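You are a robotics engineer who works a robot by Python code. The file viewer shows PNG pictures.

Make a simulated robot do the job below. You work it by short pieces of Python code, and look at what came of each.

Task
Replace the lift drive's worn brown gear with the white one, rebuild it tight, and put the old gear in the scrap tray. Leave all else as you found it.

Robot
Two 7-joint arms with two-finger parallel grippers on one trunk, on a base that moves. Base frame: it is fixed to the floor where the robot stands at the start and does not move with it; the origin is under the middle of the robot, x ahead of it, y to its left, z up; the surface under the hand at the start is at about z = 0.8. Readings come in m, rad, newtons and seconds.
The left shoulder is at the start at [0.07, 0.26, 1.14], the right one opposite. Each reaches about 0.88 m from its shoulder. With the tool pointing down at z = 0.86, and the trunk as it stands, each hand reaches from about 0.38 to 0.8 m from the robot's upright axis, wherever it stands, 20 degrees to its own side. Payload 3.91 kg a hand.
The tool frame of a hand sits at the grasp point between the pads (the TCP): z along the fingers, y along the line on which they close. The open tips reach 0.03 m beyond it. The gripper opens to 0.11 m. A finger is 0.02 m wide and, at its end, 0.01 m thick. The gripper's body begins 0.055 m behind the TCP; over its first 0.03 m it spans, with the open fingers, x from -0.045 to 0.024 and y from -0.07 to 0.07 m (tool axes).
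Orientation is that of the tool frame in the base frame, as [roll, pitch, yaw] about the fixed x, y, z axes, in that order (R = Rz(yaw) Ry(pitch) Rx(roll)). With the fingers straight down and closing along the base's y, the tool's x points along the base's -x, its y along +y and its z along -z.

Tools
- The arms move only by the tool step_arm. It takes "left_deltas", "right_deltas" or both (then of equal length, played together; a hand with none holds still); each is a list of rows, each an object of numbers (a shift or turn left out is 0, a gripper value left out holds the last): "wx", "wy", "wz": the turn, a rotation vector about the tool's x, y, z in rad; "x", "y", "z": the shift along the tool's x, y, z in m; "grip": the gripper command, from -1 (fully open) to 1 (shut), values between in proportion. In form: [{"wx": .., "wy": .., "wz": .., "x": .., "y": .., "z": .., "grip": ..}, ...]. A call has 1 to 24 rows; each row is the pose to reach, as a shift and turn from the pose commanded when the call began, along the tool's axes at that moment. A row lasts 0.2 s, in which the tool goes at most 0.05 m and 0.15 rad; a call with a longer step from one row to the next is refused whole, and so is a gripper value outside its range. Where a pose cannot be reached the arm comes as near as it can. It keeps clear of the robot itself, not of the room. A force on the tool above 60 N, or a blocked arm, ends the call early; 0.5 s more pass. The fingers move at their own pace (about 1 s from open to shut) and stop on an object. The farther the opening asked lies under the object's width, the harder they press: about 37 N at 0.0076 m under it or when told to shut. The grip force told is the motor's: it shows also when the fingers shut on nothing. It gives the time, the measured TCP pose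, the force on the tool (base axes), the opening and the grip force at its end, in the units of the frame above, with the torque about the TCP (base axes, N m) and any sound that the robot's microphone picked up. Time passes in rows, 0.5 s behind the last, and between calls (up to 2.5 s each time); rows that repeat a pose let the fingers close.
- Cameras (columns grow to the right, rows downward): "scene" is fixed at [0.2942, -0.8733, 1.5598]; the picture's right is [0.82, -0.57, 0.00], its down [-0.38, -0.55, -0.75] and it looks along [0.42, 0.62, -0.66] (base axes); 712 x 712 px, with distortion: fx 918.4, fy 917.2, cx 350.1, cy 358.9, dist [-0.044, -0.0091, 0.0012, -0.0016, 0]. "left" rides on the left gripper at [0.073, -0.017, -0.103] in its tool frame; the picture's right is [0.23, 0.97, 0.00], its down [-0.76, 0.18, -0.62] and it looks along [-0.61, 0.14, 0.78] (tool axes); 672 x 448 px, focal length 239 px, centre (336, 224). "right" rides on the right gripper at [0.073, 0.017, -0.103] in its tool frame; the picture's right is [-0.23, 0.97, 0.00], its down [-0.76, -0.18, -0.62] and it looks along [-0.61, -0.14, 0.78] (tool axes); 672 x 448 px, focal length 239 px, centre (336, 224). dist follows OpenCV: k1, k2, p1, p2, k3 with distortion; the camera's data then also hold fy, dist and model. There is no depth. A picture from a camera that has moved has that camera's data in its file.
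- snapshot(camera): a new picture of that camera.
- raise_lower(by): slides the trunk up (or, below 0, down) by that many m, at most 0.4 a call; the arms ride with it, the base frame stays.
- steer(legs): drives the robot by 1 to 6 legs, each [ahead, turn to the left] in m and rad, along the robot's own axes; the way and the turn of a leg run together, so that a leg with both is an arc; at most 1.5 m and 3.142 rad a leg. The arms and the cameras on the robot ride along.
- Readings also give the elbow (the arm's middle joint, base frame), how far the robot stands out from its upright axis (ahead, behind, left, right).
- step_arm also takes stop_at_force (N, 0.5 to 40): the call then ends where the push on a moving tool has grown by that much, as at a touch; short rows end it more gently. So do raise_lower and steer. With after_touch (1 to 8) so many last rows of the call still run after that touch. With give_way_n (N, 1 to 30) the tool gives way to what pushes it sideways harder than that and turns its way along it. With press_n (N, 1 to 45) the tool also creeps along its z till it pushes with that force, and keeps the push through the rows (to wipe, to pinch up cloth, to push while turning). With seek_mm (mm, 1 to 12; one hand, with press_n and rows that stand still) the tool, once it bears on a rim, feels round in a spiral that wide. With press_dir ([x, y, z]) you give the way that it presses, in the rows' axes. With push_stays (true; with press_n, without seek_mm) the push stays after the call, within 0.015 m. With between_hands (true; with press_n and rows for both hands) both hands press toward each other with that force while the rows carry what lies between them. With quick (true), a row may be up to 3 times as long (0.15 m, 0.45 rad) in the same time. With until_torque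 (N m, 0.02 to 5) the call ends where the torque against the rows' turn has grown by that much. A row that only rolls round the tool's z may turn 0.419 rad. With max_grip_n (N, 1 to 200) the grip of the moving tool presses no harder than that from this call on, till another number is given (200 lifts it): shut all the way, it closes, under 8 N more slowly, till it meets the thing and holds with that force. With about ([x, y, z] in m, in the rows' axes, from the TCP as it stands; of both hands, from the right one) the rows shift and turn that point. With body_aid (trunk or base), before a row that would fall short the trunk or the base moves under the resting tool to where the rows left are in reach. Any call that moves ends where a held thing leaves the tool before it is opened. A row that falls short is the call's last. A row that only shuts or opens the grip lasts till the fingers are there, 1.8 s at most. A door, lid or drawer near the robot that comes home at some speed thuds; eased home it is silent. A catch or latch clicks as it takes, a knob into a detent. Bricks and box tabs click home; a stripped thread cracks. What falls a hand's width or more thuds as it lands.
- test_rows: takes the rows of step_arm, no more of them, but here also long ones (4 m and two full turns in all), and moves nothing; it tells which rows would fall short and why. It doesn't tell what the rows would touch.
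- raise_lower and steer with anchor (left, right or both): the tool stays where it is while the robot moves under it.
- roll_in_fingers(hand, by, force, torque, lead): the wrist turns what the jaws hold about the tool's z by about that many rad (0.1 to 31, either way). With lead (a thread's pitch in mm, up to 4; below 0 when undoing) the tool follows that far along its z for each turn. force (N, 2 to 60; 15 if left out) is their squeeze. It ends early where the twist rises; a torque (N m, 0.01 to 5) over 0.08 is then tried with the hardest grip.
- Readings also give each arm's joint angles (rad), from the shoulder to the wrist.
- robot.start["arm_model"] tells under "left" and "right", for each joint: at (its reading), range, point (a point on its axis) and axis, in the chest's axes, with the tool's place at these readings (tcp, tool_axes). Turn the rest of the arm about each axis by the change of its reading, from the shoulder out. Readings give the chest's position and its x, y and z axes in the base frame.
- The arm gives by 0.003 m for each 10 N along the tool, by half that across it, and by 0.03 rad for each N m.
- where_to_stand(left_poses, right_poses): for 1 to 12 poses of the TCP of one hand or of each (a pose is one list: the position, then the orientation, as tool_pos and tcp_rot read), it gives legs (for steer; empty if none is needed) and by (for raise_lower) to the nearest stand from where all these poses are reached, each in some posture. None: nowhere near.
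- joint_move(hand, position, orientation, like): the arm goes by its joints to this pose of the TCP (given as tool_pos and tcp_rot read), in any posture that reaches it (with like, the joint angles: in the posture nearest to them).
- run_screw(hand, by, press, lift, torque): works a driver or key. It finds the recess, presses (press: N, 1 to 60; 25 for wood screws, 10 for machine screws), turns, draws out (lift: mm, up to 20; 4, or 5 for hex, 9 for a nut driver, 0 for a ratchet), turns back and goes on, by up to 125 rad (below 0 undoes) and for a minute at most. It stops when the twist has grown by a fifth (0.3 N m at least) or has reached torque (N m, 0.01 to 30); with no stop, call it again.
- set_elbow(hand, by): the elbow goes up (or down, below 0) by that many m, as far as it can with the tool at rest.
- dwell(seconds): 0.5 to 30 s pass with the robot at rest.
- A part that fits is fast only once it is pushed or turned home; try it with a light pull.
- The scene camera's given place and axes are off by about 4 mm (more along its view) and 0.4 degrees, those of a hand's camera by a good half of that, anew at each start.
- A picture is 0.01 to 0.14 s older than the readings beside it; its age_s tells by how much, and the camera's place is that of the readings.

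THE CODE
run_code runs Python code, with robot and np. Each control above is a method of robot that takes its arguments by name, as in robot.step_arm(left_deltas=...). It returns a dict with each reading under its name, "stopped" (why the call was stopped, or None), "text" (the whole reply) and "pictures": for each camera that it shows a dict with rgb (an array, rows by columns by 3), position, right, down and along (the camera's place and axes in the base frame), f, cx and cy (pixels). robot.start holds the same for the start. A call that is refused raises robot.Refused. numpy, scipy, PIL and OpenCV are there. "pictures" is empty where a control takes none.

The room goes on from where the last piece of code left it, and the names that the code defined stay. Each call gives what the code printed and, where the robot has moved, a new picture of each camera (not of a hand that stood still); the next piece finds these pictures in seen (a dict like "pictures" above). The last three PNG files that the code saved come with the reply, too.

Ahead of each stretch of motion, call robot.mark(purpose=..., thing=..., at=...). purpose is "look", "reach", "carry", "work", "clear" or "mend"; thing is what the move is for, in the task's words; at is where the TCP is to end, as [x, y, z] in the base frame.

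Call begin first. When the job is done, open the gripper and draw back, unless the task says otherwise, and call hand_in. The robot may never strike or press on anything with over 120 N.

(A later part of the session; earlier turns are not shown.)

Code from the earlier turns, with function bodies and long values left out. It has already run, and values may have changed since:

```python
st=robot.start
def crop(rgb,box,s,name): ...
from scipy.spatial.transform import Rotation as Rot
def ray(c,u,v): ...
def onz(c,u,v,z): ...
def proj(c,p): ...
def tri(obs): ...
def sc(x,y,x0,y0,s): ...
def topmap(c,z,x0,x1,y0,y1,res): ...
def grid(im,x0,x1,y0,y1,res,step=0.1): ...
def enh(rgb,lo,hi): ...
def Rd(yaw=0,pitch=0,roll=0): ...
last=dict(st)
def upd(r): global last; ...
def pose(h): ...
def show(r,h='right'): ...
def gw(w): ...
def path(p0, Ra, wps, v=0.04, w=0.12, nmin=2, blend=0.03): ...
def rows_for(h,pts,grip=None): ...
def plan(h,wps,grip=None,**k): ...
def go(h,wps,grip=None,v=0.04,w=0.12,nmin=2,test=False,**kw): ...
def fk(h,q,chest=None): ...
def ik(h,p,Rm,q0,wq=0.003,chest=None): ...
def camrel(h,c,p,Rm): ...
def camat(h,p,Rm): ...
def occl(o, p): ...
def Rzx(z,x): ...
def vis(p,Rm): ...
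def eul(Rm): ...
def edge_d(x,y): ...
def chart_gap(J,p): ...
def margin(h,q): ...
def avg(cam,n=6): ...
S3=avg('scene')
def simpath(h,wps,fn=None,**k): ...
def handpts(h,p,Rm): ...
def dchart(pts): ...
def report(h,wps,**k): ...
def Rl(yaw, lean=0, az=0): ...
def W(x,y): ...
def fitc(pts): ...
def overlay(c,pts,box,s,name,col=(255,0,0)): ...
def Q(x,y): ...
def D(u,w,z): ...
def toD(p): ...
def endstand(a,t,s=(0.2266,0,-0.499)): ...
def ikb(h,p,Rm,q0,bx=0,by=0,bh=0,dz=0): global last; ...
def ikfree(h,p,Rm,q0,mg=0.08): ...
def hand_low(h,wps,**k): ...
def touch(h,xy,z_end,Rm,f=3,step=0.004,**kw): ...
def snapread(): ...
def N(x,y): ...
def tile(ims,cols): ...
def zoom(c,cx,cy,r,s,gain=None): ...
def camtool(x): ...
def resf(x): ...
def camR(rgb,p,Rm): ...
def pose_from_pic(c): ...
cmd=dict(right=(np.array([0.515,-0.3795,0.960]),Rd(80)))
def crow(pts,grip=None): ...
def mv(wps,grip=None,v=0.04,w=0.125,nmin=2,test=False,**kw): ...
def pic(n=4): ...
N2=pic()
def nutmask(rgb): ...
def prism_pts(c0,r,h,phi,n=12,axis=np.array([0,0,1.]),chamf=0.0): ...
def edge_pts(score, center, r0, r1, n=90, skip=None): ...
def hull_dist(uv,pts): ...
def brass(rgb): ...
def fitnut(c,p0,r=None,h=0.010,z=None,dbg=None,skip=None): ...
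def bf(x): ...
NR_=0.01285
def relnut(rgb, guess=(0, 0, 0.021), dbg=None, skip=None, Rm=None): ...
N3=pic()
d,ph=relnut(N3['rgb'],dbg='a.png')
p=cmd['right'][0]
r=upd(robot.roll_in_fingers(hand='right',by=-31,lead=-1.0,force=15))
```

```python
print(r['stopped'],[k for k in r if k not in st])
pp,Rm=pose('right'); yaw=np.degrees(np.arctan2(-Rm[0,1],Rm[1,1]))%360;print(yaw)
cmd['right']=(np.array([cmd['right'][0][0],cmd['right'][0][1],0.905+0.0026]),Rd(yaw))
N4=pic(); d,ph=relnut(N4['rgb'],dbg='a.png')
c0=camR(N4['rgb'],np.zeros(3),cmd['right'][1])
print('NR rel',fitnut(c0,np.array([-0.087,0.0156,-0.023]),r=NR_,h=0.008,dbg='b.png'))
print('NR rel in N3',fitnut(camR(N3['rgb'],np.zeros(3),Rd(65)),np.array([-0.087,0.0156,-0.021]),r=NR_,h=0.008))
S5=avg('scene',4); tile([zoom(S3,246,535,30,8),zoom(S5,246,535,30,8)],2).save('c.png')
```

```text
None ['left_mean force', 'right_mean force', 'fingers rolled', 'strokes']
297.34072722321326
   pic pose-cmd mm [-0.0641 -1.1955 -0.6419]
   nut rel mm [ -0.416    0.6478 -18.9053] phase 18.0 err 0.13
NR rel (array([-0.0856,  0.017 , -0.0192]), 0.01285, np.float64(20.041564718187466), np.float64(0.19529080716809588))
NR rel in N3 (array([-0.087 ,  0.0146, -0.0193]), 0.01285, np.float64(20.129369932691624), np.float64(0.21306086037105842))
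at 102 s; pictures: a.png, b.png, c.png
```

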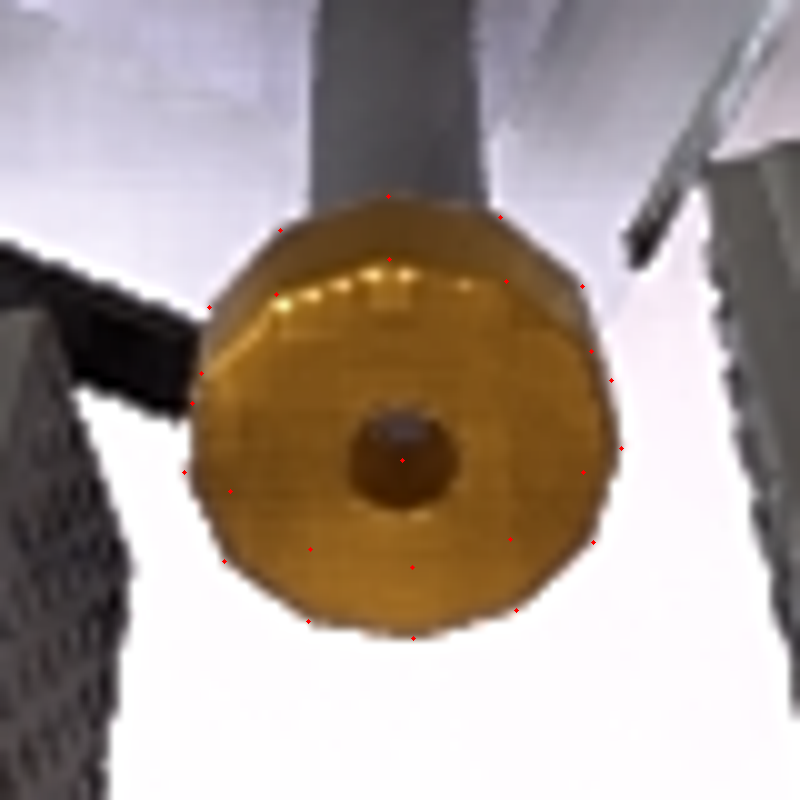

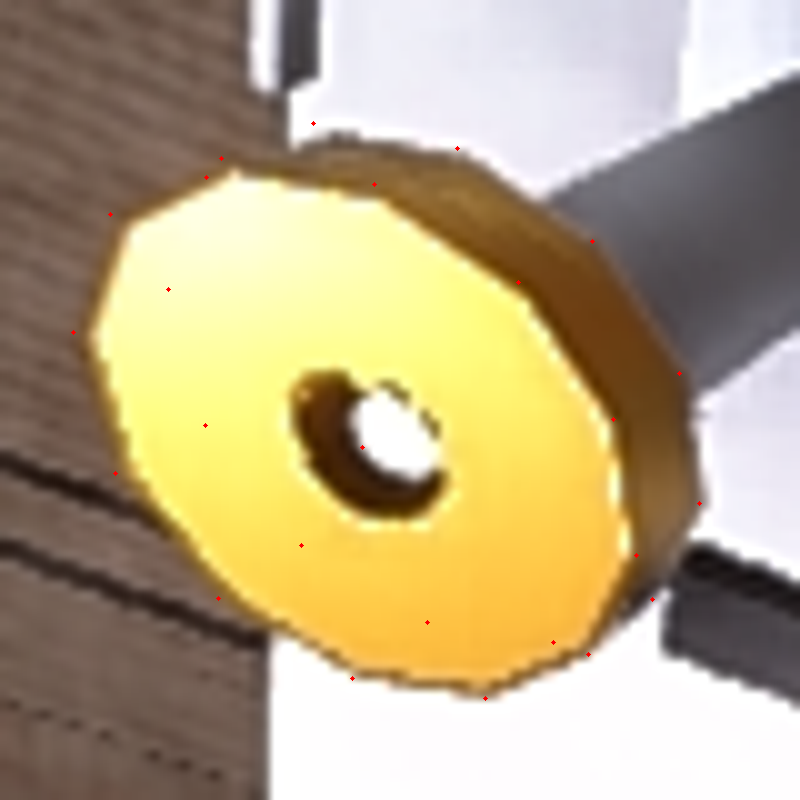

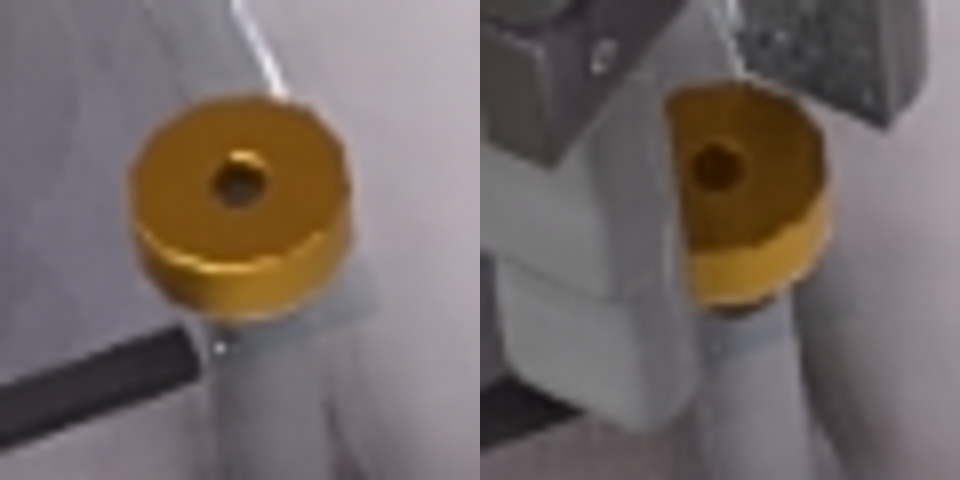

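```python
YAW=yaw
def rollrows(dyaw,dz,grip=None,dz0=0,hold=0,rate=0.41):
    # dyaw in deg (CCW from above +), dz world rise, dz0 rise taken at once
    a=np.radians(dyaw); n=int(np.ceil(abs(a)/rate))+1
    sp=np.ones(n);sp[0]=sp[-1]=0.5;s=np.cumsum(sp)/sp.sum()
    rows=[dict(wz=float(-a*t),z=float(-(dz0+dz*t))) for t in s]
    rows+=[dict(rows[-1]) for _ in range(hold)]
    if grip is not None:
        for q in rows:q['grip']=grip
    return rows
def roll(dyaw,dz=0,grip=None,dz0=0,hold=0,rate=0.41,quiet=False,**kw):
    global YAW
    rows=rollrows(dyaw,dz,grip,dz0,hold,rate)
    r=upd(robot.step_arm(right_deltas=rows,**kw))
    if not quiet: show(r)
    if r['stopped'] is None:
        YAW+=dyaw; p=cmd['right'][0]+[0,0,dz+dz0]; cmd['right']=(p,Rd(YAW))
    return r
print(robot.test_rows(right_deltas=rollrows(-330,0))['text'])
print(r['text'][-400:])
```

```text
every row is in reach
_joint angles: [-0.897, 2.567, 0.508, 1.958, -0.78, 0.298, -2.625]
right_elbow: [0.3427, -0.4659, 1.3206]
trunk travel left (down, up): [-0.647, 0.293]
robot x, y, heading: [0.0999, 0.0478, -0.202]
stands out: [0.553, 0.284, 0.49, 0.534]
chest position: [0.1016, 0.0454, 1.139]
chest axes: [[0.9792, -0.2028, -0.0002], [0.2028, 0.9792, 0.0], [0.0002, -0.0001, 1.0]]
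fingers rolled: -16.406
strokes: 6
at 102 s; pictures: scene
```

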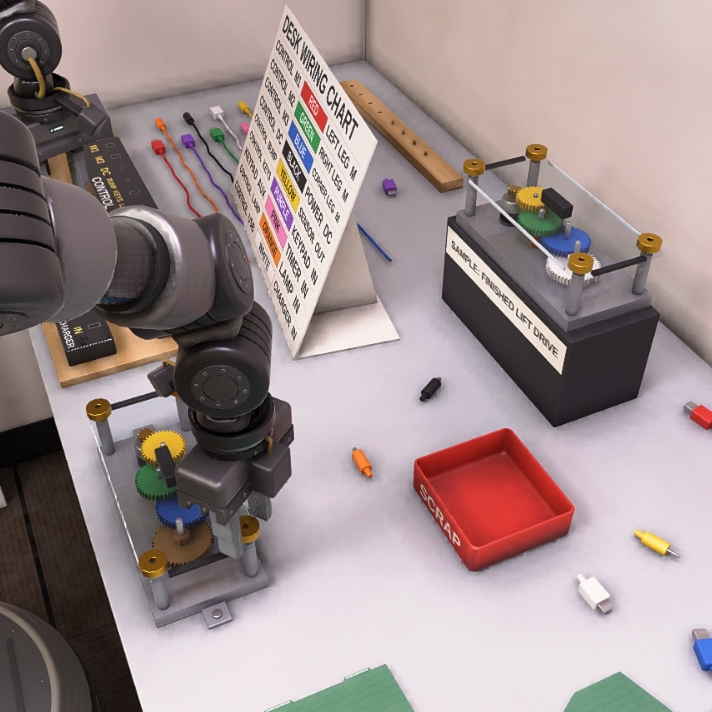

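```python
def regrip(dyaw,dz=0,dxy=(0,0),opened=False,w=0.032,force=15,shut=True):
    global YAW
    Rm=cmd['right'][1]; dl=Rm.T@np.array([dxy[0],dxy[1],0])
    rows=[] if opened else [dict(grip=gw(w))]
    rr=rollrows(dyaw,dz,grip=gw(w))
    for q in rr: q['x']=float(dl[0]);q['y']=float(dl[1])
    rows+=rr
    if shut: rows+=[{**rr[-1],'grip':1}]
    r=upd(robot.step_arm(right_deltas=rows,max_grip_n=force))
    if r['stopped'] is not None: show(r); raise RuntimeError('stopped')
    YAW+=dyaw; cmd['right']=(cmd['right'][0]+[dxy[0],dxy[1],dz],Rd(YAW)); return r
def F(r): return np.array(r.get('right_mean force',r['right_contact_force']))
r=regrip(3-YAW,0.0012,opened=True);show(r)
r=roll(300,0.00083,dz0=0.001,hold=2);print(F(r),r['right_joint angles'])
N5=pic(); crop(N5['rgb'],(260,110,440,260),6,'a.png')
```

```text
t 106.5 stop None | p [ 0.5166 -0.382   0.9074] yaw 3.0 z [-0.0016  0.0115 -0.9999] F [0.4, 0.5, 0.2] M [0.0, 0.02, 0.03] w 0.0253 gf 12.5
t 109.8 stop None | p [ 0.5169 -0.3834  0.9094] yaw -56.6 z [ 0.0008  0.0089 -1.    ] F [3.9, 1.4, -1.1] M [-0.03, 0.02, -0.05] w 0.0254 gf 12.4
[ 2.14  1.15 -1.51] [-0.932, 2.51, 0.614, 1.955, -0.888, 0.283, -2.752]
   pic pose-cmd mm [-0.3668 -0.7484 -0.1022]
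at 110 s; pictures: scene, right, a.png
```

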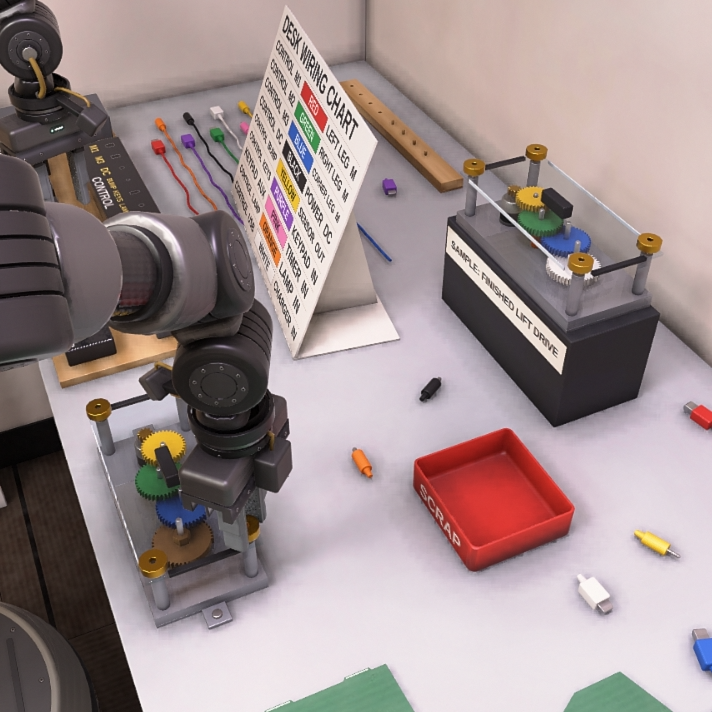

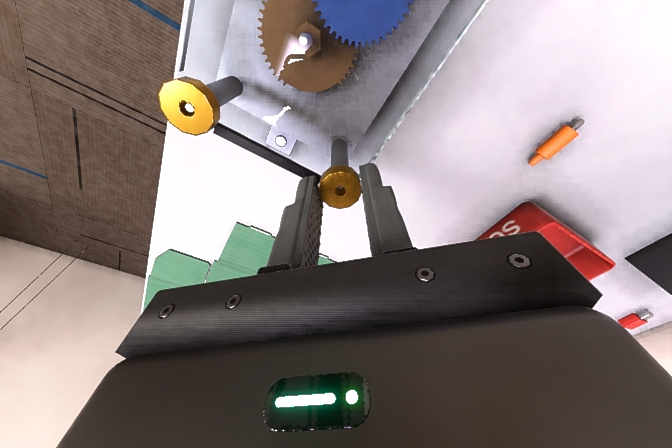

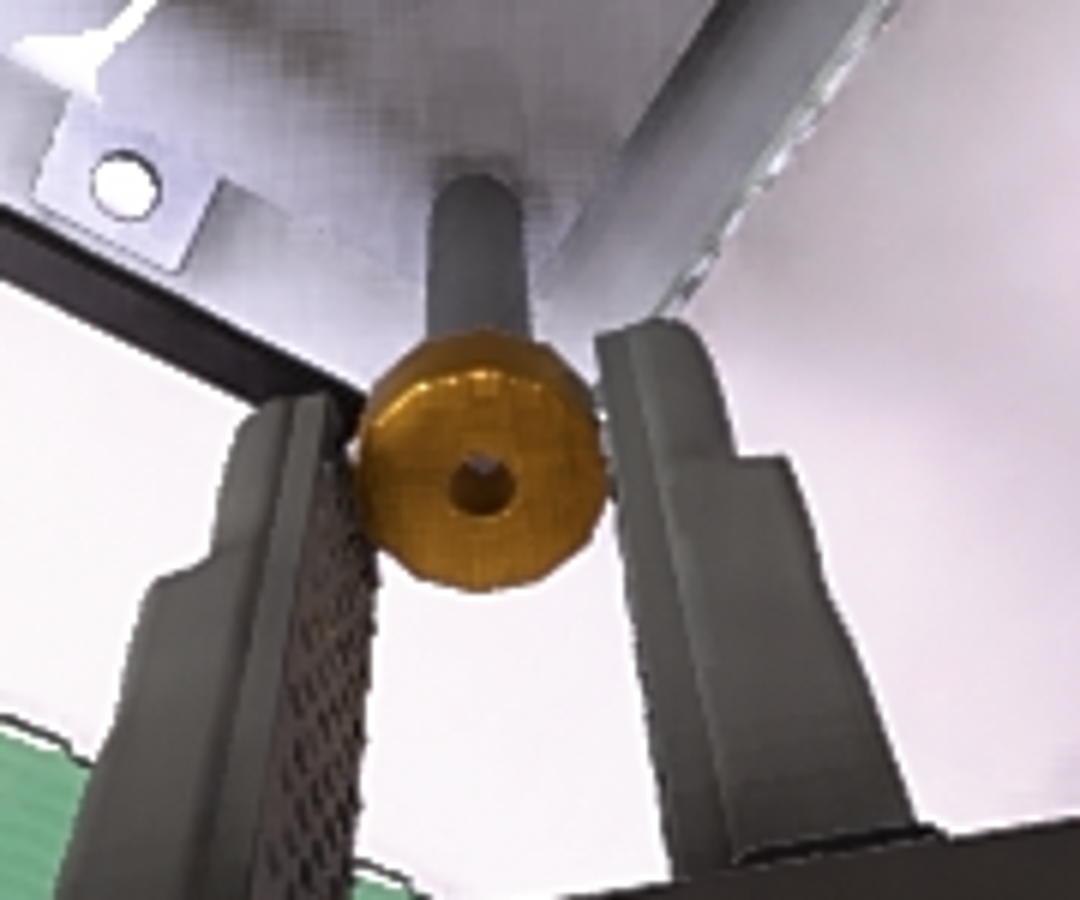

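```python
def rollpts(p0,p1,y0,y1,hold=0,rate=0.41):
    a=abs(np.radians(y1-y0)); n=int(np.ceil(a/rate))+1
    sp=np.ones(n);sp[0]=sp[-1]=0.5;s=np.cumsum(sp)/sp.sum()
    pts=[(np.array(p0)+(np.array(p1)-p0)*t,Rd(y0+(y1-y0)*t),t) for t in s]
    return pts+[pts[-1]]*hold
def regrip(y1,dp=(0,0,0),opened=False,w=0.032,force=15,shut=True,level=False):
    global YAW
    p0=cmd['right'][0];p1=p0+np.array(dp)
    rows=[] if opened else [dict(grip=gw(w))]
    pts=([(p0,Rd(YAW),0)] if level else [])+rollpts(p0,p1,YAW,y1)
    rows+=crow(pts,gw(w))
    if shut: rows+=[{**rows[-1],'grip':1}]
    r=upd(robot.step_arm(right_deltas=rows,max_grip_n=force))
    if r['stopped'] is not None: show(r); raise RuntimeError('stopped')
    YAW=y1; cmd['right']=(p1,Rd(YAW)); return r
def stroke(y1,dz,dz0=0,hold=2,rate=0.41,**kw):
    global YAW
    p0=cmd['right'][0]+[0,0,dz0];p1=p0+[0,0,dz]
    r=upd(robot.step_arm(right_deltas=crow(rollpts(p0,p1,YAW,y1,hold,rate)),**kw))
    if r['stopped'] is None: YAW=y1; cmd['right']=(p1,Rd(YAW))
    return r
def line(r,tag=''):
    p,Rm=pose('right'); print(tag,'t',r['time_s'],'stop',r['stopped'],'p',p,'lean',Rm[:2,2],'F',F(r),'Mz',r['right_moment'][2],'w',r['right_grip_width'],'q7',r['right_joint angles'][6])
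cmd['right']=(cmd['right'][0],Rl(YAW,np.degrees(0.009),90))
TURN=13+940+300; pull=0.001
for i in range(4):
    r=regrip(3,(0,0,-pull),level=(i==0)); line(r,'grip')
    pull=0.0018
    r=stroke(303,0.0009,pull); TURN+=300; line(r,'turn %d'%TURN)
    if r['stopped'] or F(r)[2]>-1.2: break
N5=pic(); crop(N5['rgb'],(260,110,440,260),6,'a.png')
```

```text
grip t 114.6 stop None p [ 0.5166 -0.3823  0.9087] lean [-0.003   0.0004] F [-0.2  0.2  0.5] Mz 0.02 w 0.0242 q7 2.44
turn 1553 t 118.1 stop None p [ 0.5167 -0.3818  0.912 ] lean [ 0.0009 -0.0042] F [ 0.1  -0.24 -0.44] Mz 0.01 w 0.0235 q7 -2.742
   pic pose-cmd mm [ 0.9361 -0.0778 -1.3957]
at 118 s; pictures: scene, a.png
```

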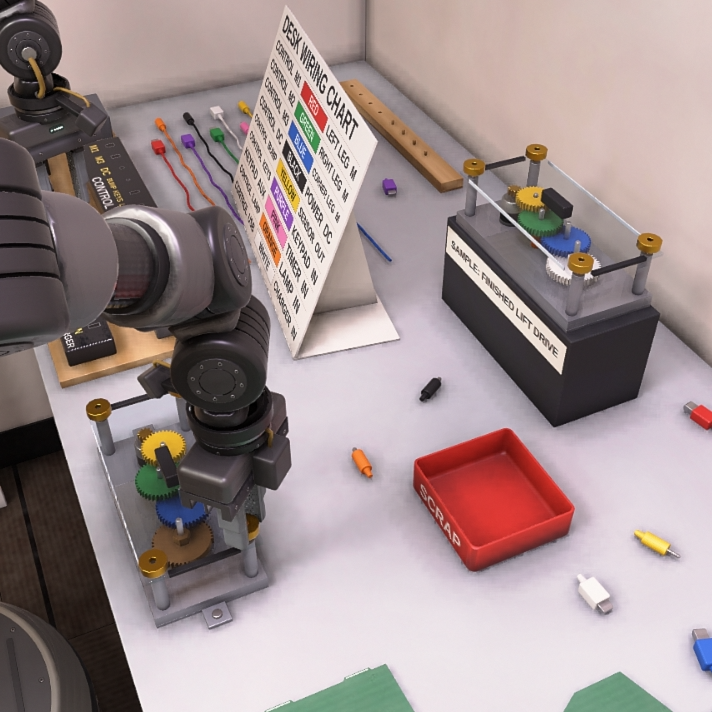

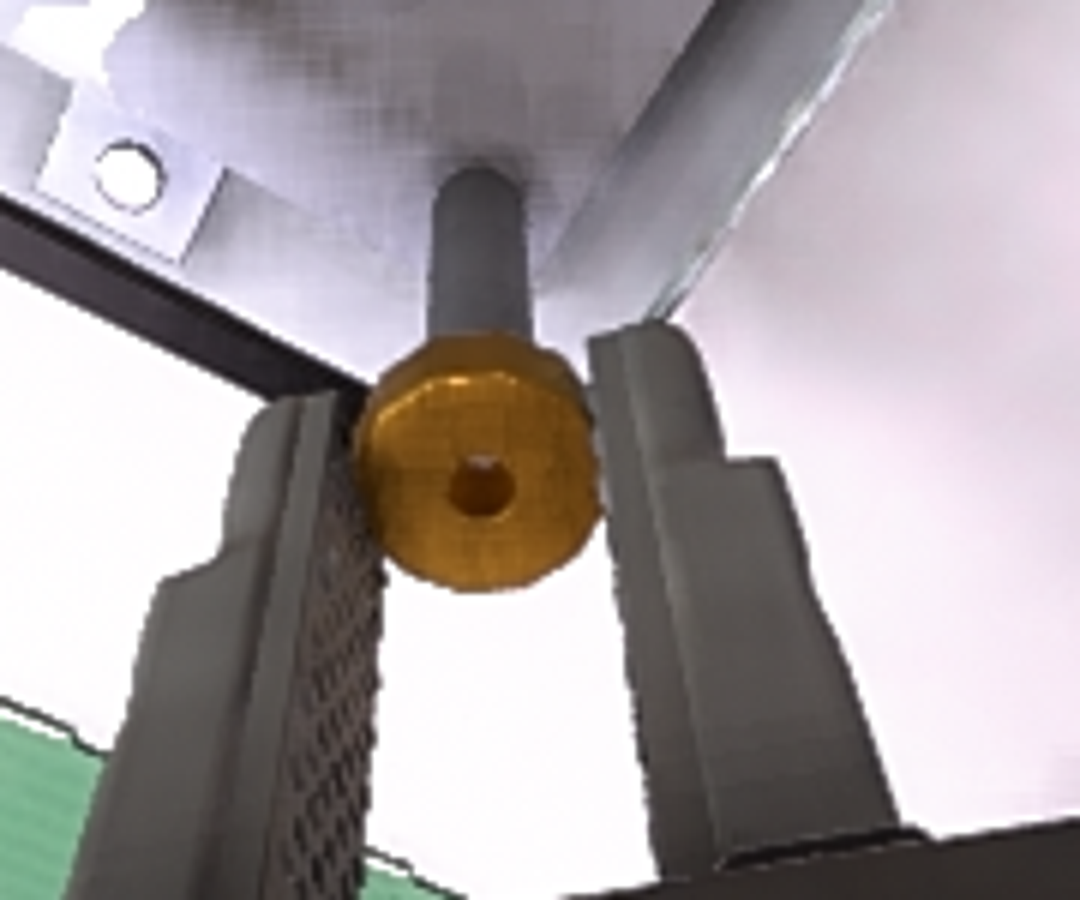

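```python
print(cmd['right'][0])
REC={}
def skipf(a): return (abs(((a+180)%360)-180)<35) or (abs(a-180)<45)
d,ph=relnut(N5['rgb'],skip=skipf,dbg='b.png')
REC['FR']=dict(cmd=cmd['right'][0].copy(),rel=d)
robot.mark(purpose='carry',thing='far right thumb nut',at=[float(a) for a in D(.04,-.19,.837)])
p=cmd['right'][0]
r=mv([(p+[0,0,0.022],None)],v=0.005,stop_at_force=4)
N6=pic(); crop(N6['rgb'],(260,110,440,260),6,'a.png')
S6=avg('scene',3); zoom(S6,246,525,40,8).save('c.png')
```

```text
[ 0.5174 -0.383   0.9123]
   nut rel mm [ -0.6112   1.0014 -20.2334] phase 11.5 err 0.09
t 119.7 stop None | p [ 0.5173 -0.3817  0.9341] yaw -56.7 z [ 0.0027 -0.003  -1.    ] F [0.4, 0.1, -0.3] M [0.0, 0.0, -0.03] w 0.0235 gf 13.3
   read-cmd mm [-0.0523  1.2725 -0.23  ]
   pic pose-cmd mm [-0.5778 -0.8673 -0.9885]
at 120 s; pictures: scene, right, b.png, a.png, c.png
```

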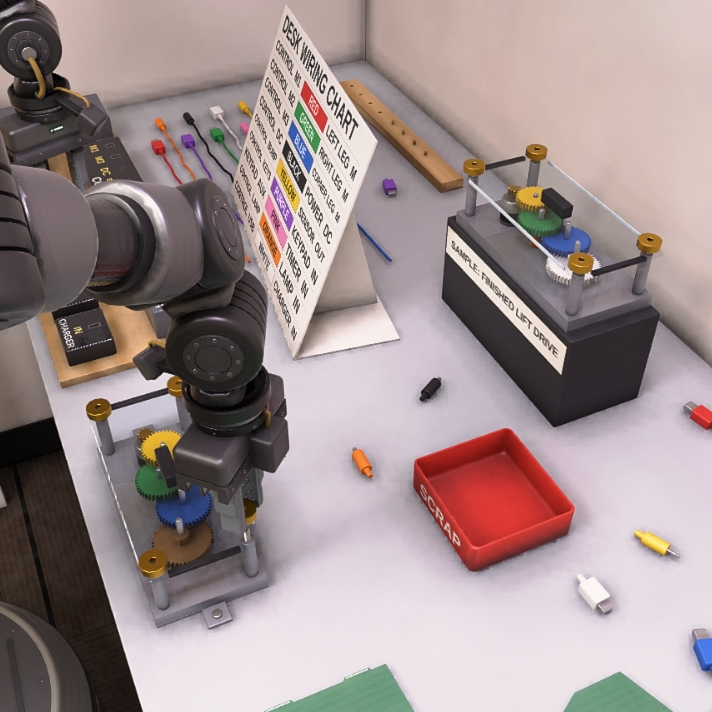

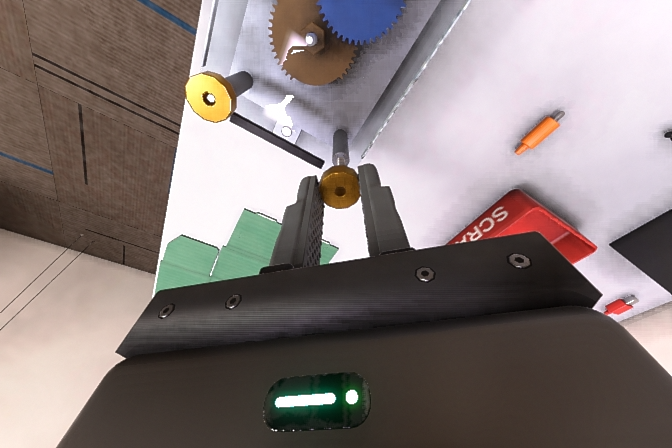

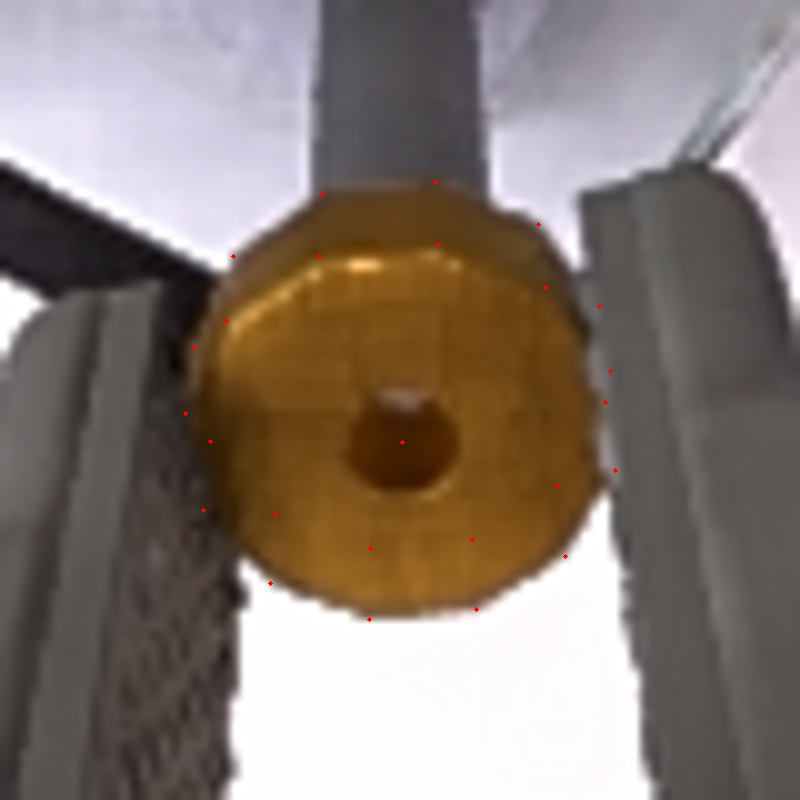

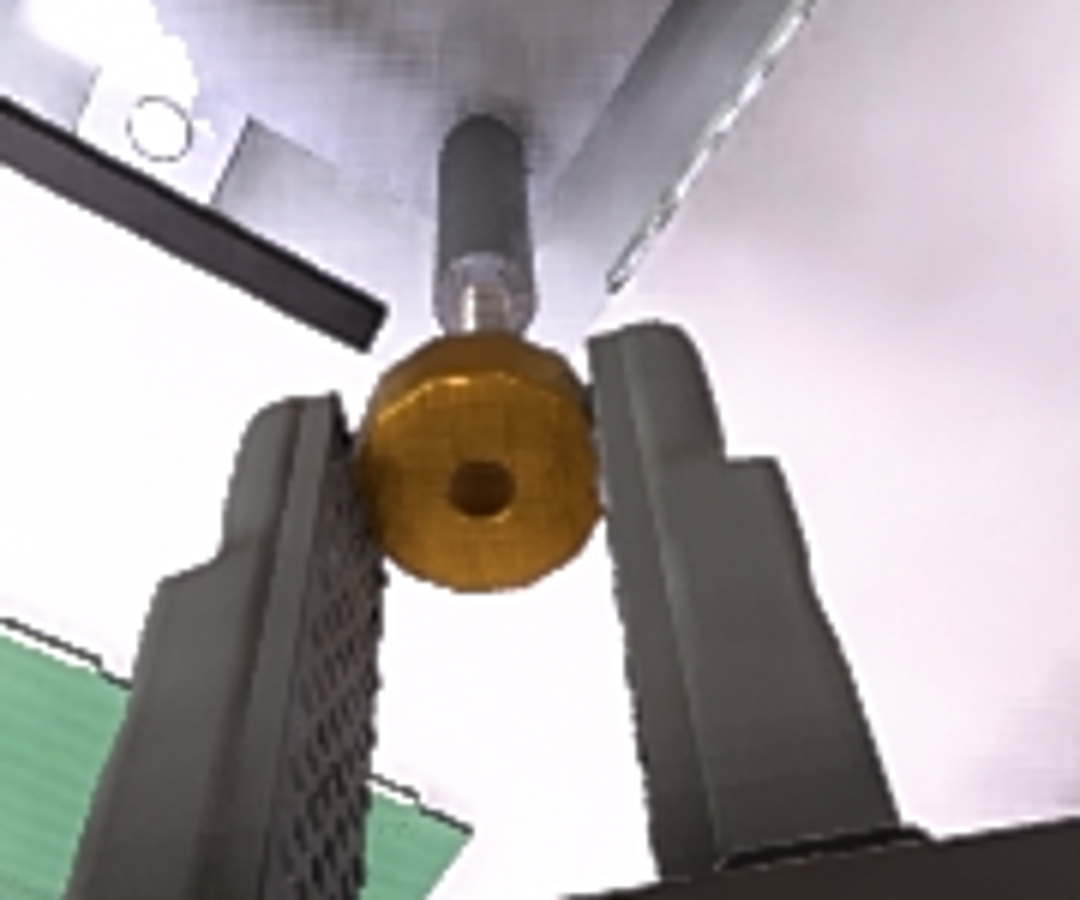

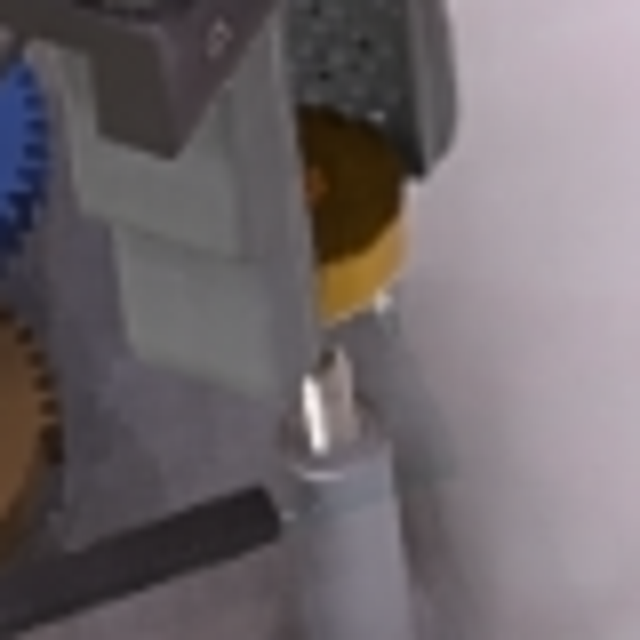

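```python
def down(z_end,f=3,step=0.003,xy=None,Rm=None,**kw):
    p,R1=cmd['right']; xy=p[:2] if xy is None else xy; R1=R1 if Rm is None else Rm
    n=max(2,int(np.ceil((p[2]-z_end)/step)))
    pts=[(np.array([xy[0],xy[1],z]),R1,0) for z in np.linspace(p[2],z_end,n+1)[1:]]
    r=upd(robot.step_arm(right_deltas=crow(pts),stop_at_force=f,**kw));line(r,'down')
    z=z_end if r['stopped'] is None else pose('right')[0][2]
    cmd['right']=(np.array([xy[0],xy[1],z]),R1); return r
def grip(w,force=None,n=1):
    kw={} if force is None else dict(max_grip_n=force)
    r=upd(robot.step_arm(right_deltas=[dict(grip=1 if w==0 else gw(w))]*n,**kw)); line(r,'grip'); print('   gf',r['right_finger_force']); return r
PARK={}
PARK['FR']=D(.04,-.19,0.8)
q=PARK['FR']
r=mv([([q[0]+0.003,q[1]+0.02,0.925],Rd(275)),([q[0],q[1],0.885],Rd(260)),([q[0],q[1],0.845],Rd(260))],v=0.03);YAW=260
r=down(0.831)
N7=pic(); crop(N7['rgb'],(260,110,440,260),6,'a.png')
```

```text
t 121.9 stop None | p [ 0.4989 -0.4623  0.8468] yaw -99.8 z [-0.0031 -0.0025 -1.    ] F [0.2, -0.1, 0.3] M [0.02, 0.02, 0.04] w 0.0235 gf 12.9
   read-cmd mm [1.5008 0.7594 1.8   ]
down t 123.5 stop stopped in row 5 (right hand): the force on the tool changed by as much as was asked; the commanded pose now lies on the row's line, as far along as the tool got p [ 0.4971 -0.461   0.8347] lean [-0.0021 -0.0027] F [ 1.2 -0.5 -0.3] Mz -0.01 w 0.0235 q7 -2.241
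   pic pose-cmd mm [ 0.0225 -0.4556 -1.6038]
at 124 s; pictures: scene, right, a.png
```

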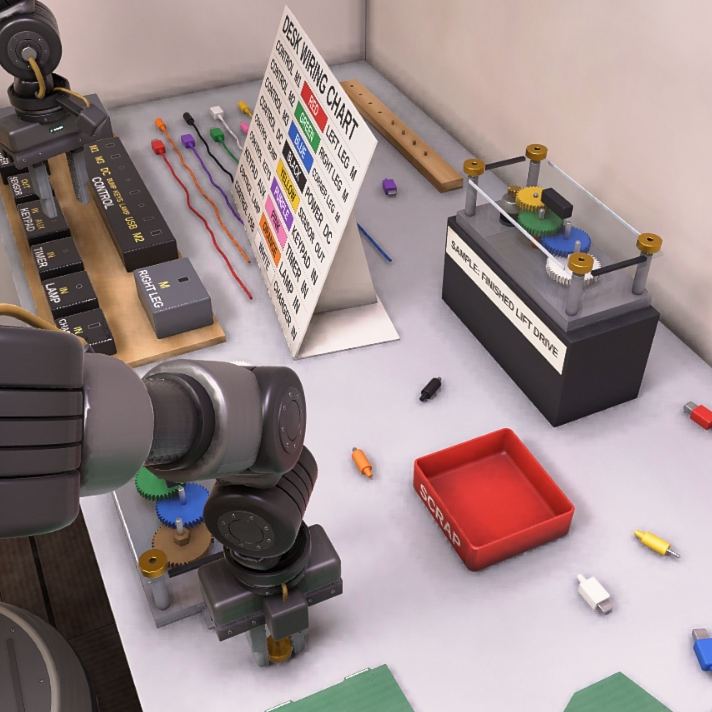

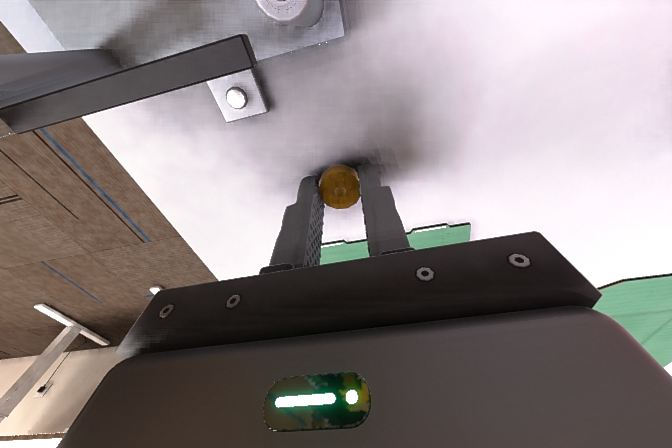

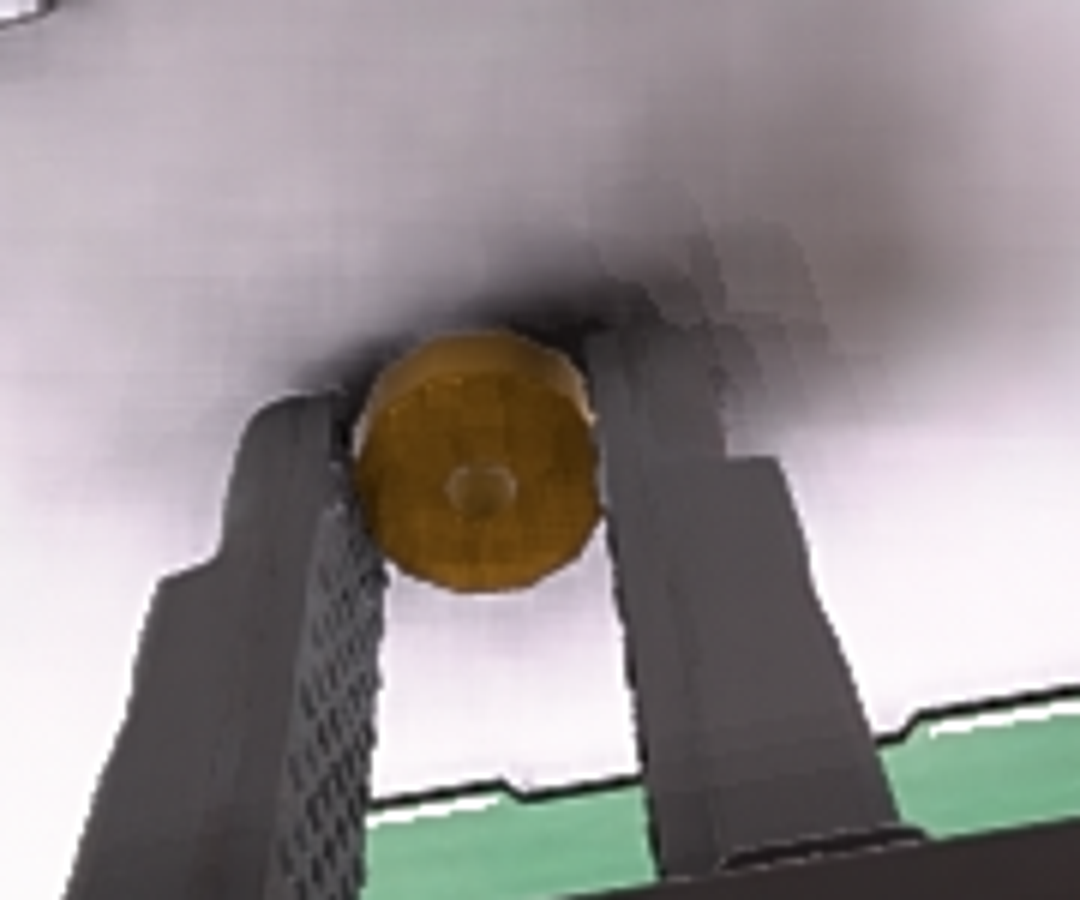

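```python
cmd['right']=(np.r_[cmd['right'][0][:2],0.8338],cmd['right'][1])
def ypath(wps,v=0.035,w=0.36):
    # waypoints (pos,yaw); upright tool, yaw may run past 180
    ps=np.array([cmd['right'][0]]+[np.array(a,float) for a,b in wps]);ys=np.array([YAW]+[b for a,b in wps],float)
    seg=np.maximum(np.maximum(np.linalg.norm(np.diff(ps,axis=0),axis=1)/v,np.abs(np.radians(np.diff(ys)))/w),1e-6);T=np.r_[0,np.cumsum(seg)]
    n=max(2,int(np.ceil(T[-1]+1)));sp=np.ones(n)
    if n>=3: sp[0]=sp[-1]=0.5
    s=np.cumsum(sp)/sp.sum()*T[-1]
    return [(np.array([np.interp(t,T,ps[:,k]) for k in range(3)]),Rd(np.interp(t,T,ys)),t) for t in s]
def ymv(wps,grip=None,v=0.035,w=0.36,pre=None,hold=0,**kw):
    global YAW
    pts=ypath(wps,v,w); pts+=[pts[-1]]*hold; rows=crow(pts,grip)
    if pre is not None: rows=[dict(grip=pre)]+rows
    t=robot.test_rows(right_deltas=rows)['text']
    if not t.startswith('every'): print(t); raise RuntimeError('not in reach')
    r=upd(robot.step_arm(right_deltas=rows,**kw)); line(r,'mv')
    if r['stopped'] is not None: raise RuntimeError('stopped')
    YAW=wps[-1][1]; cmd['right']=(pts[-1][0].copy(),pts[-1][1].copy()); print('   read-cmd mm',(pose('right')[0]-cmd['right'][0])*1000)
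    return r
POST=dict(FR=np.array([0.5168,-0.3828]),NR=np.array([0.4298,-0.3678]))
p=cmd['right'][0];n=POST['NR']
robot.mark(purpose='reach',thing='near right thumb nut',at=[n[0],n[1],0.905])
r=ymv([(p+[0,0,0.03],260),([p[0]-0.01,p[1]+0.015,0.925],190),([n[0],n[1],0.94],40),([n[0],n[1],0.917],10)],pre=gw(0.038),grip=gw(0.038),hold=1)
M1=pic(); d,ph=relnut(M1['rgb'],(0,0,0.032),dbg='a.png')
```

```text
right hand would fall short: row 12, 13, 14, 15, 16 (row 12: joint 7 at its end (1 is at the shoulder); short by 0.004 m and 1.71 rad; another posture of the arm reaches the last pose; with body_aid the robot looks for a place from which the rows are in reach)
Traceback (most recent call last):
  File "code55", line 24, in <module>
    r=ymv([(p+[0,0,0.03],260),([p[0]-0.01,p[1]+0.015,0.925],190),([n[0],n[1],0.94],40),([n[0],n[1],0.917],10)],pre=gw(0.038),grip=gw(0.038),hold=1)
  File "code55", line 16, in ymv
    if not t.startswith('every'): print(t); raise RuntimeError('not in reach')
                                            ^^^^^^^^^^^^^^^^^^^^^^^^^^^^^^^^^^
RuntimeError: not in reach
at 124 s; pictures: scene
```

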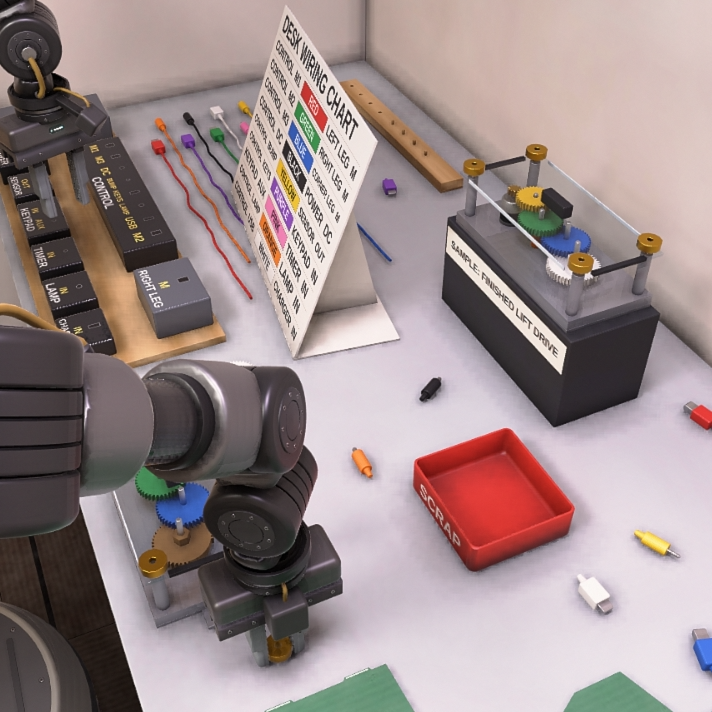

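```python
def crow(pts,grip=None):
    p0,Ra=cmd['right']; rows=[]; prev=np.zeros(3)
    for p,Rm,s in pts:
        d=Ra.T@(np.array(p)-p0); wv=Rot.from_matrix(Ra.T@Rm).as_rotvec(); a=np.linalg.norm(wv)
        if a>1e-6:
            alt=wv*(1-2*np.pi/a)
            if np.linalg.norm(alt-prev)<np.linalg.norm(wv-prev): wv=alt
        prev=wv
        r=dict(x=float(d[0]),y=float(d[1]),z=float(d[2]),wx=float(wv[0]),wy=float(wv[1]),wz=float(wv[2]))
        if grip is not None: r['grip']=grip
        rows.append(r)
    return rows
r=ymv([(p+[0,0,0.03],260),([p[0]-0.01,p[1]+0.015,0.925],190),([n[0],n[1],0.94],40),([n[0],n[1],0.917],15)],pre=gw(0.038),grip=gw(0.038),hold=1)
M1=pic(); d,ph=relnut(M1['rgb'],(0,0,0.032),dbg='a.png')
```

```text
Traceback (most recent call last):
  File "code56", line 14, in <module>
    r=ymv([(p+[0,0,0.03],260),([p[0]-0.01,p[1]+0.015,0.925],190),([n[0],n[1],0.94],40),([n[0],n[1],0.917],15)],pre=gw(0.038),grip=gw(0.038),hold=1)
  File "code55", line 17, in ymv
    r=upd(robot.step_arm(right_deltas=rows,**kw)); line(r,'mv')
          ~~~~~~~~~~~~~~^^^^^^^^^^^^^^^^^^^^^^^^
Refused: row 3 steps farther than a row can; nothing moved
at 124 s; pictures: scene
```

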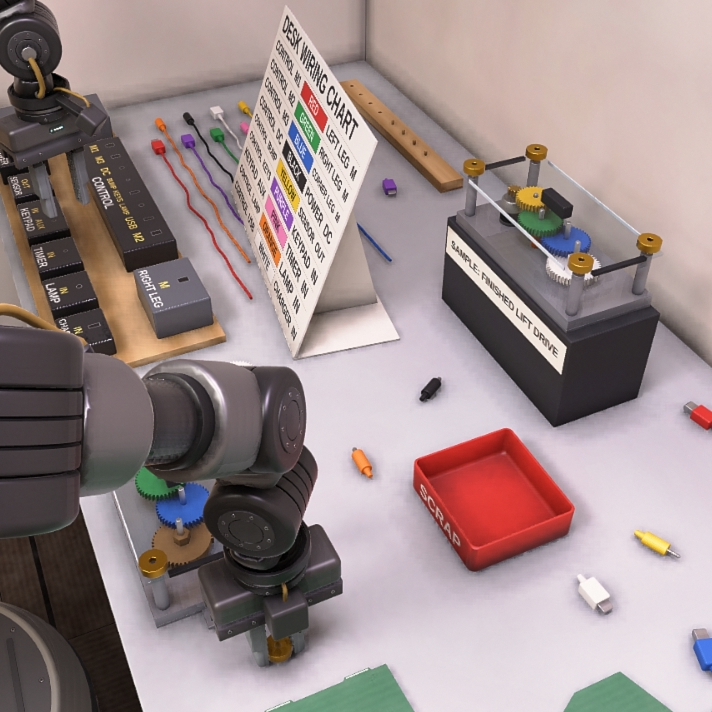

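```python
r=ymv([(p+[0,0,0.035],260),([p[0]-0.005,p[1]+0.01,0.93],195),([n[0],n[1],0.942],45),([n[0],n[1],0.917],15)],pre=gw(0.038),grip=gw(0.038),hold=1,v=0.025,w=0.33,quick=True)
M1=pic(); d,ph=relnut(M1['rgb'],(0,0,0.032),dbg='a.png')
```

```text
mv t 127.7 stop None p [ 0.4271 -0.3668  0.9165] lean [ 0.0011 -0.0003] F [0.1 1.3 0.5] Mz 0.0 w 0.0376 q7 2.433
   read-cmd mm [-2.7  1.  -0.5]
   pic pose-cmd mm [-1.8945 -2.217  -1.0803]
   nut rel mm [  1.6477   0.8885 -31.1549] phase 22.8 err 0.21
at 128 s; pictures: scene, right, a.png
```

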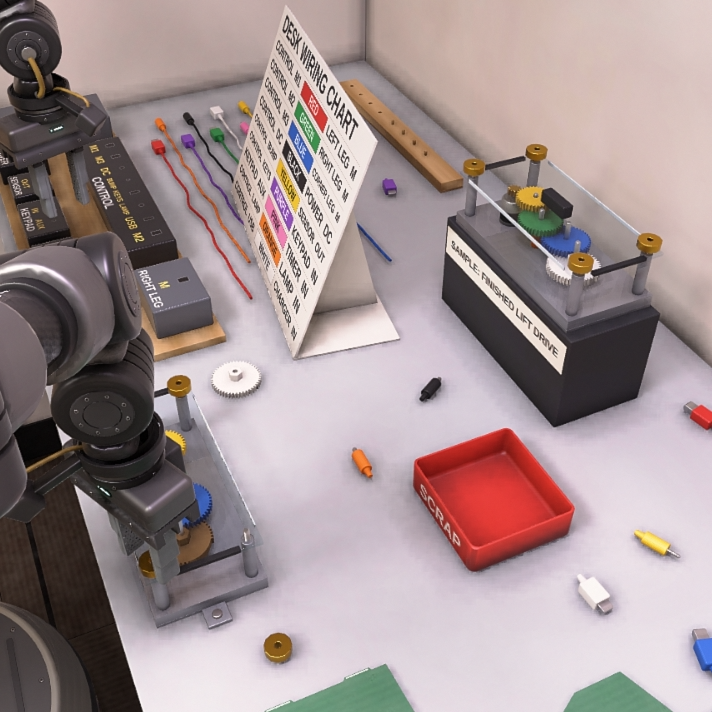

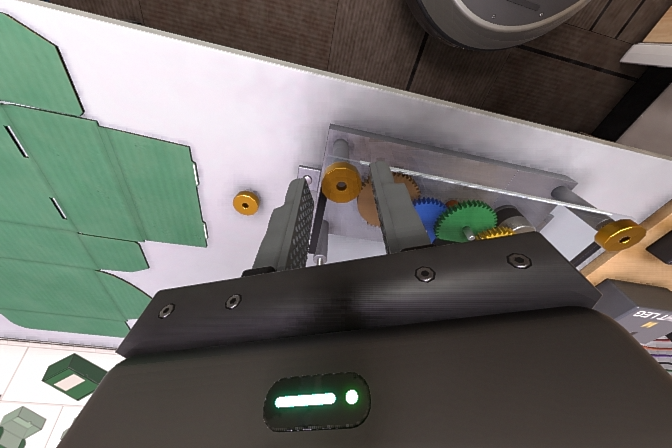

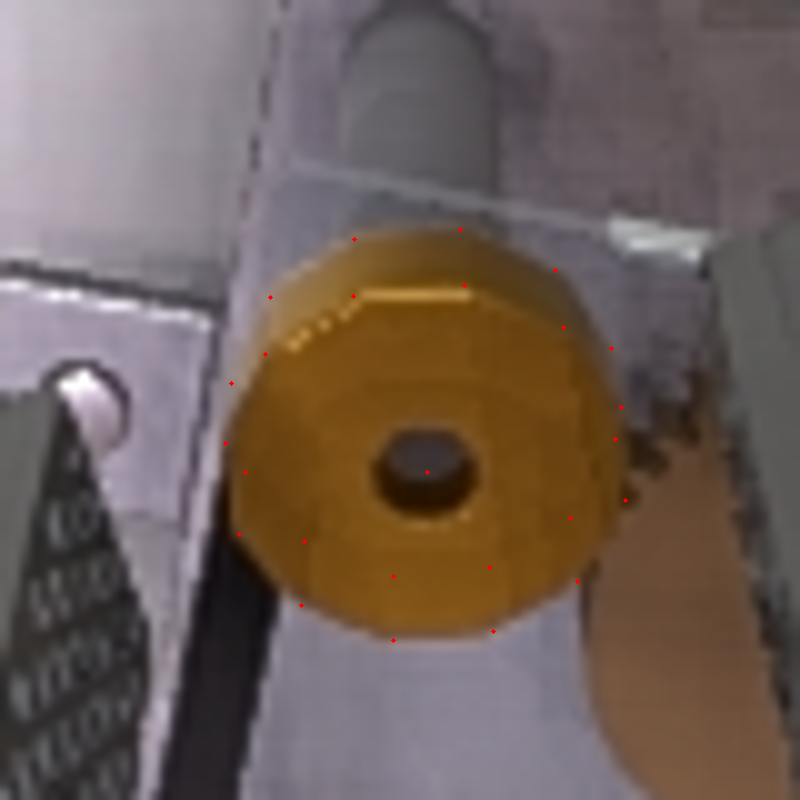

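```python
def unscrew(name,y0,d,maxn=7):
    p=cmd['right'][0]+[d[0],d[1],d[2]+0.021]
    pts=ypath([(p,y0)],v=0.006,w=0.12); rows=crow(pts,gw(0.034)); rows+=[dict(rows[-1]),{**rows[-1],'grip':1}]
    global YAW
    r=upd(robot.step_arm(right_deltas=rows,max_grip_n=20)); line(r,'grip')
    assert r['stopped'] is None and 0.021<r['right_grip_width']<0.028
    YAW=y0; cmd['right']=(p,Rd(y0)); REC[name]=dict(seat=p.copy(),read=pose('right')[0])
    robot.mark(purpose='work',thing=NAME[name],at=[float(a) for a in p])
    pull=0.0018
    for i in range(maxn):
        if i: r=regrip(y0,(0,0,-pull))
        r=stroke(y0+300,0.0009,pull); line(r,'turn %d'%(300*(i+1)))
        if r['stopped'] or (F(r)[2]>-1.2 and i>=3): break
    return r
NAME=dict(FR='far right thumb nut',NR='near right thumb nut',FL='far left thumb nut',NL='near left thumb nut')
r=unscrew('NR',5,d)
M2=pic(); d,ph=relnut(M2['rgb'],skip=skipf,dbg='a.png'); print(cmd['right'][0])
```

```text
grip t 130.0 stop None p [ 0.4302 -0.3667  0.9062] lean [0.0009 0.0007] F [-0.28  0.11 -0.11] Mz -0.01 w 0.0241 q7 2.604
turn 300 t 133.3 stop None p [ 0.4307 -0.3664  0.908 ] lean [ 0.0036 -0.0023] F [-1.21  2.2  -6.09] Mz -0.03 w 0.0234 q7 -2.632
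turn 600 t 142.4 stop None p [ 0.4309 -0.3657  0.9096] lean [-0.0033  0.0001] F [-1.87  2.91 -0.04] Mz -0.03 w 0.025 q7 -2.646
turn 900 t 150.6 stop None p [ 0.4286 -0.3659  0.9095] lean [-0.0024  0.0044] F [-2.21  5.    0.02] Mz -0.03 w 0.0236 q7 -2.644
turn 1200 t 158.8 stop None p [ 0.4311 -0.366   0.9097] lean [-0.0033  0.0001] F [-1.04  1.35 -2.49] Mz -0.04 w 0.0248 q7 -2.635
turn 1500 t 166.9 stop None p [ 0.4308 -0.3668  0.9126] lean [ 0.0016 -0.0013] F [-0.38  0.76 -0.44] Mz 0.0 w 0.0251 q7 -2.639
   pic pose-cmd mm [-1.0587 -1.0454 -2.3348]
   nut rel mm [ -0.5313   0.8505 -21.3521] phase 27.3 err 0.11
[ 0.4314 -0.3669  0.9131]
at 167 s; pictures: scene, right, a.png
```

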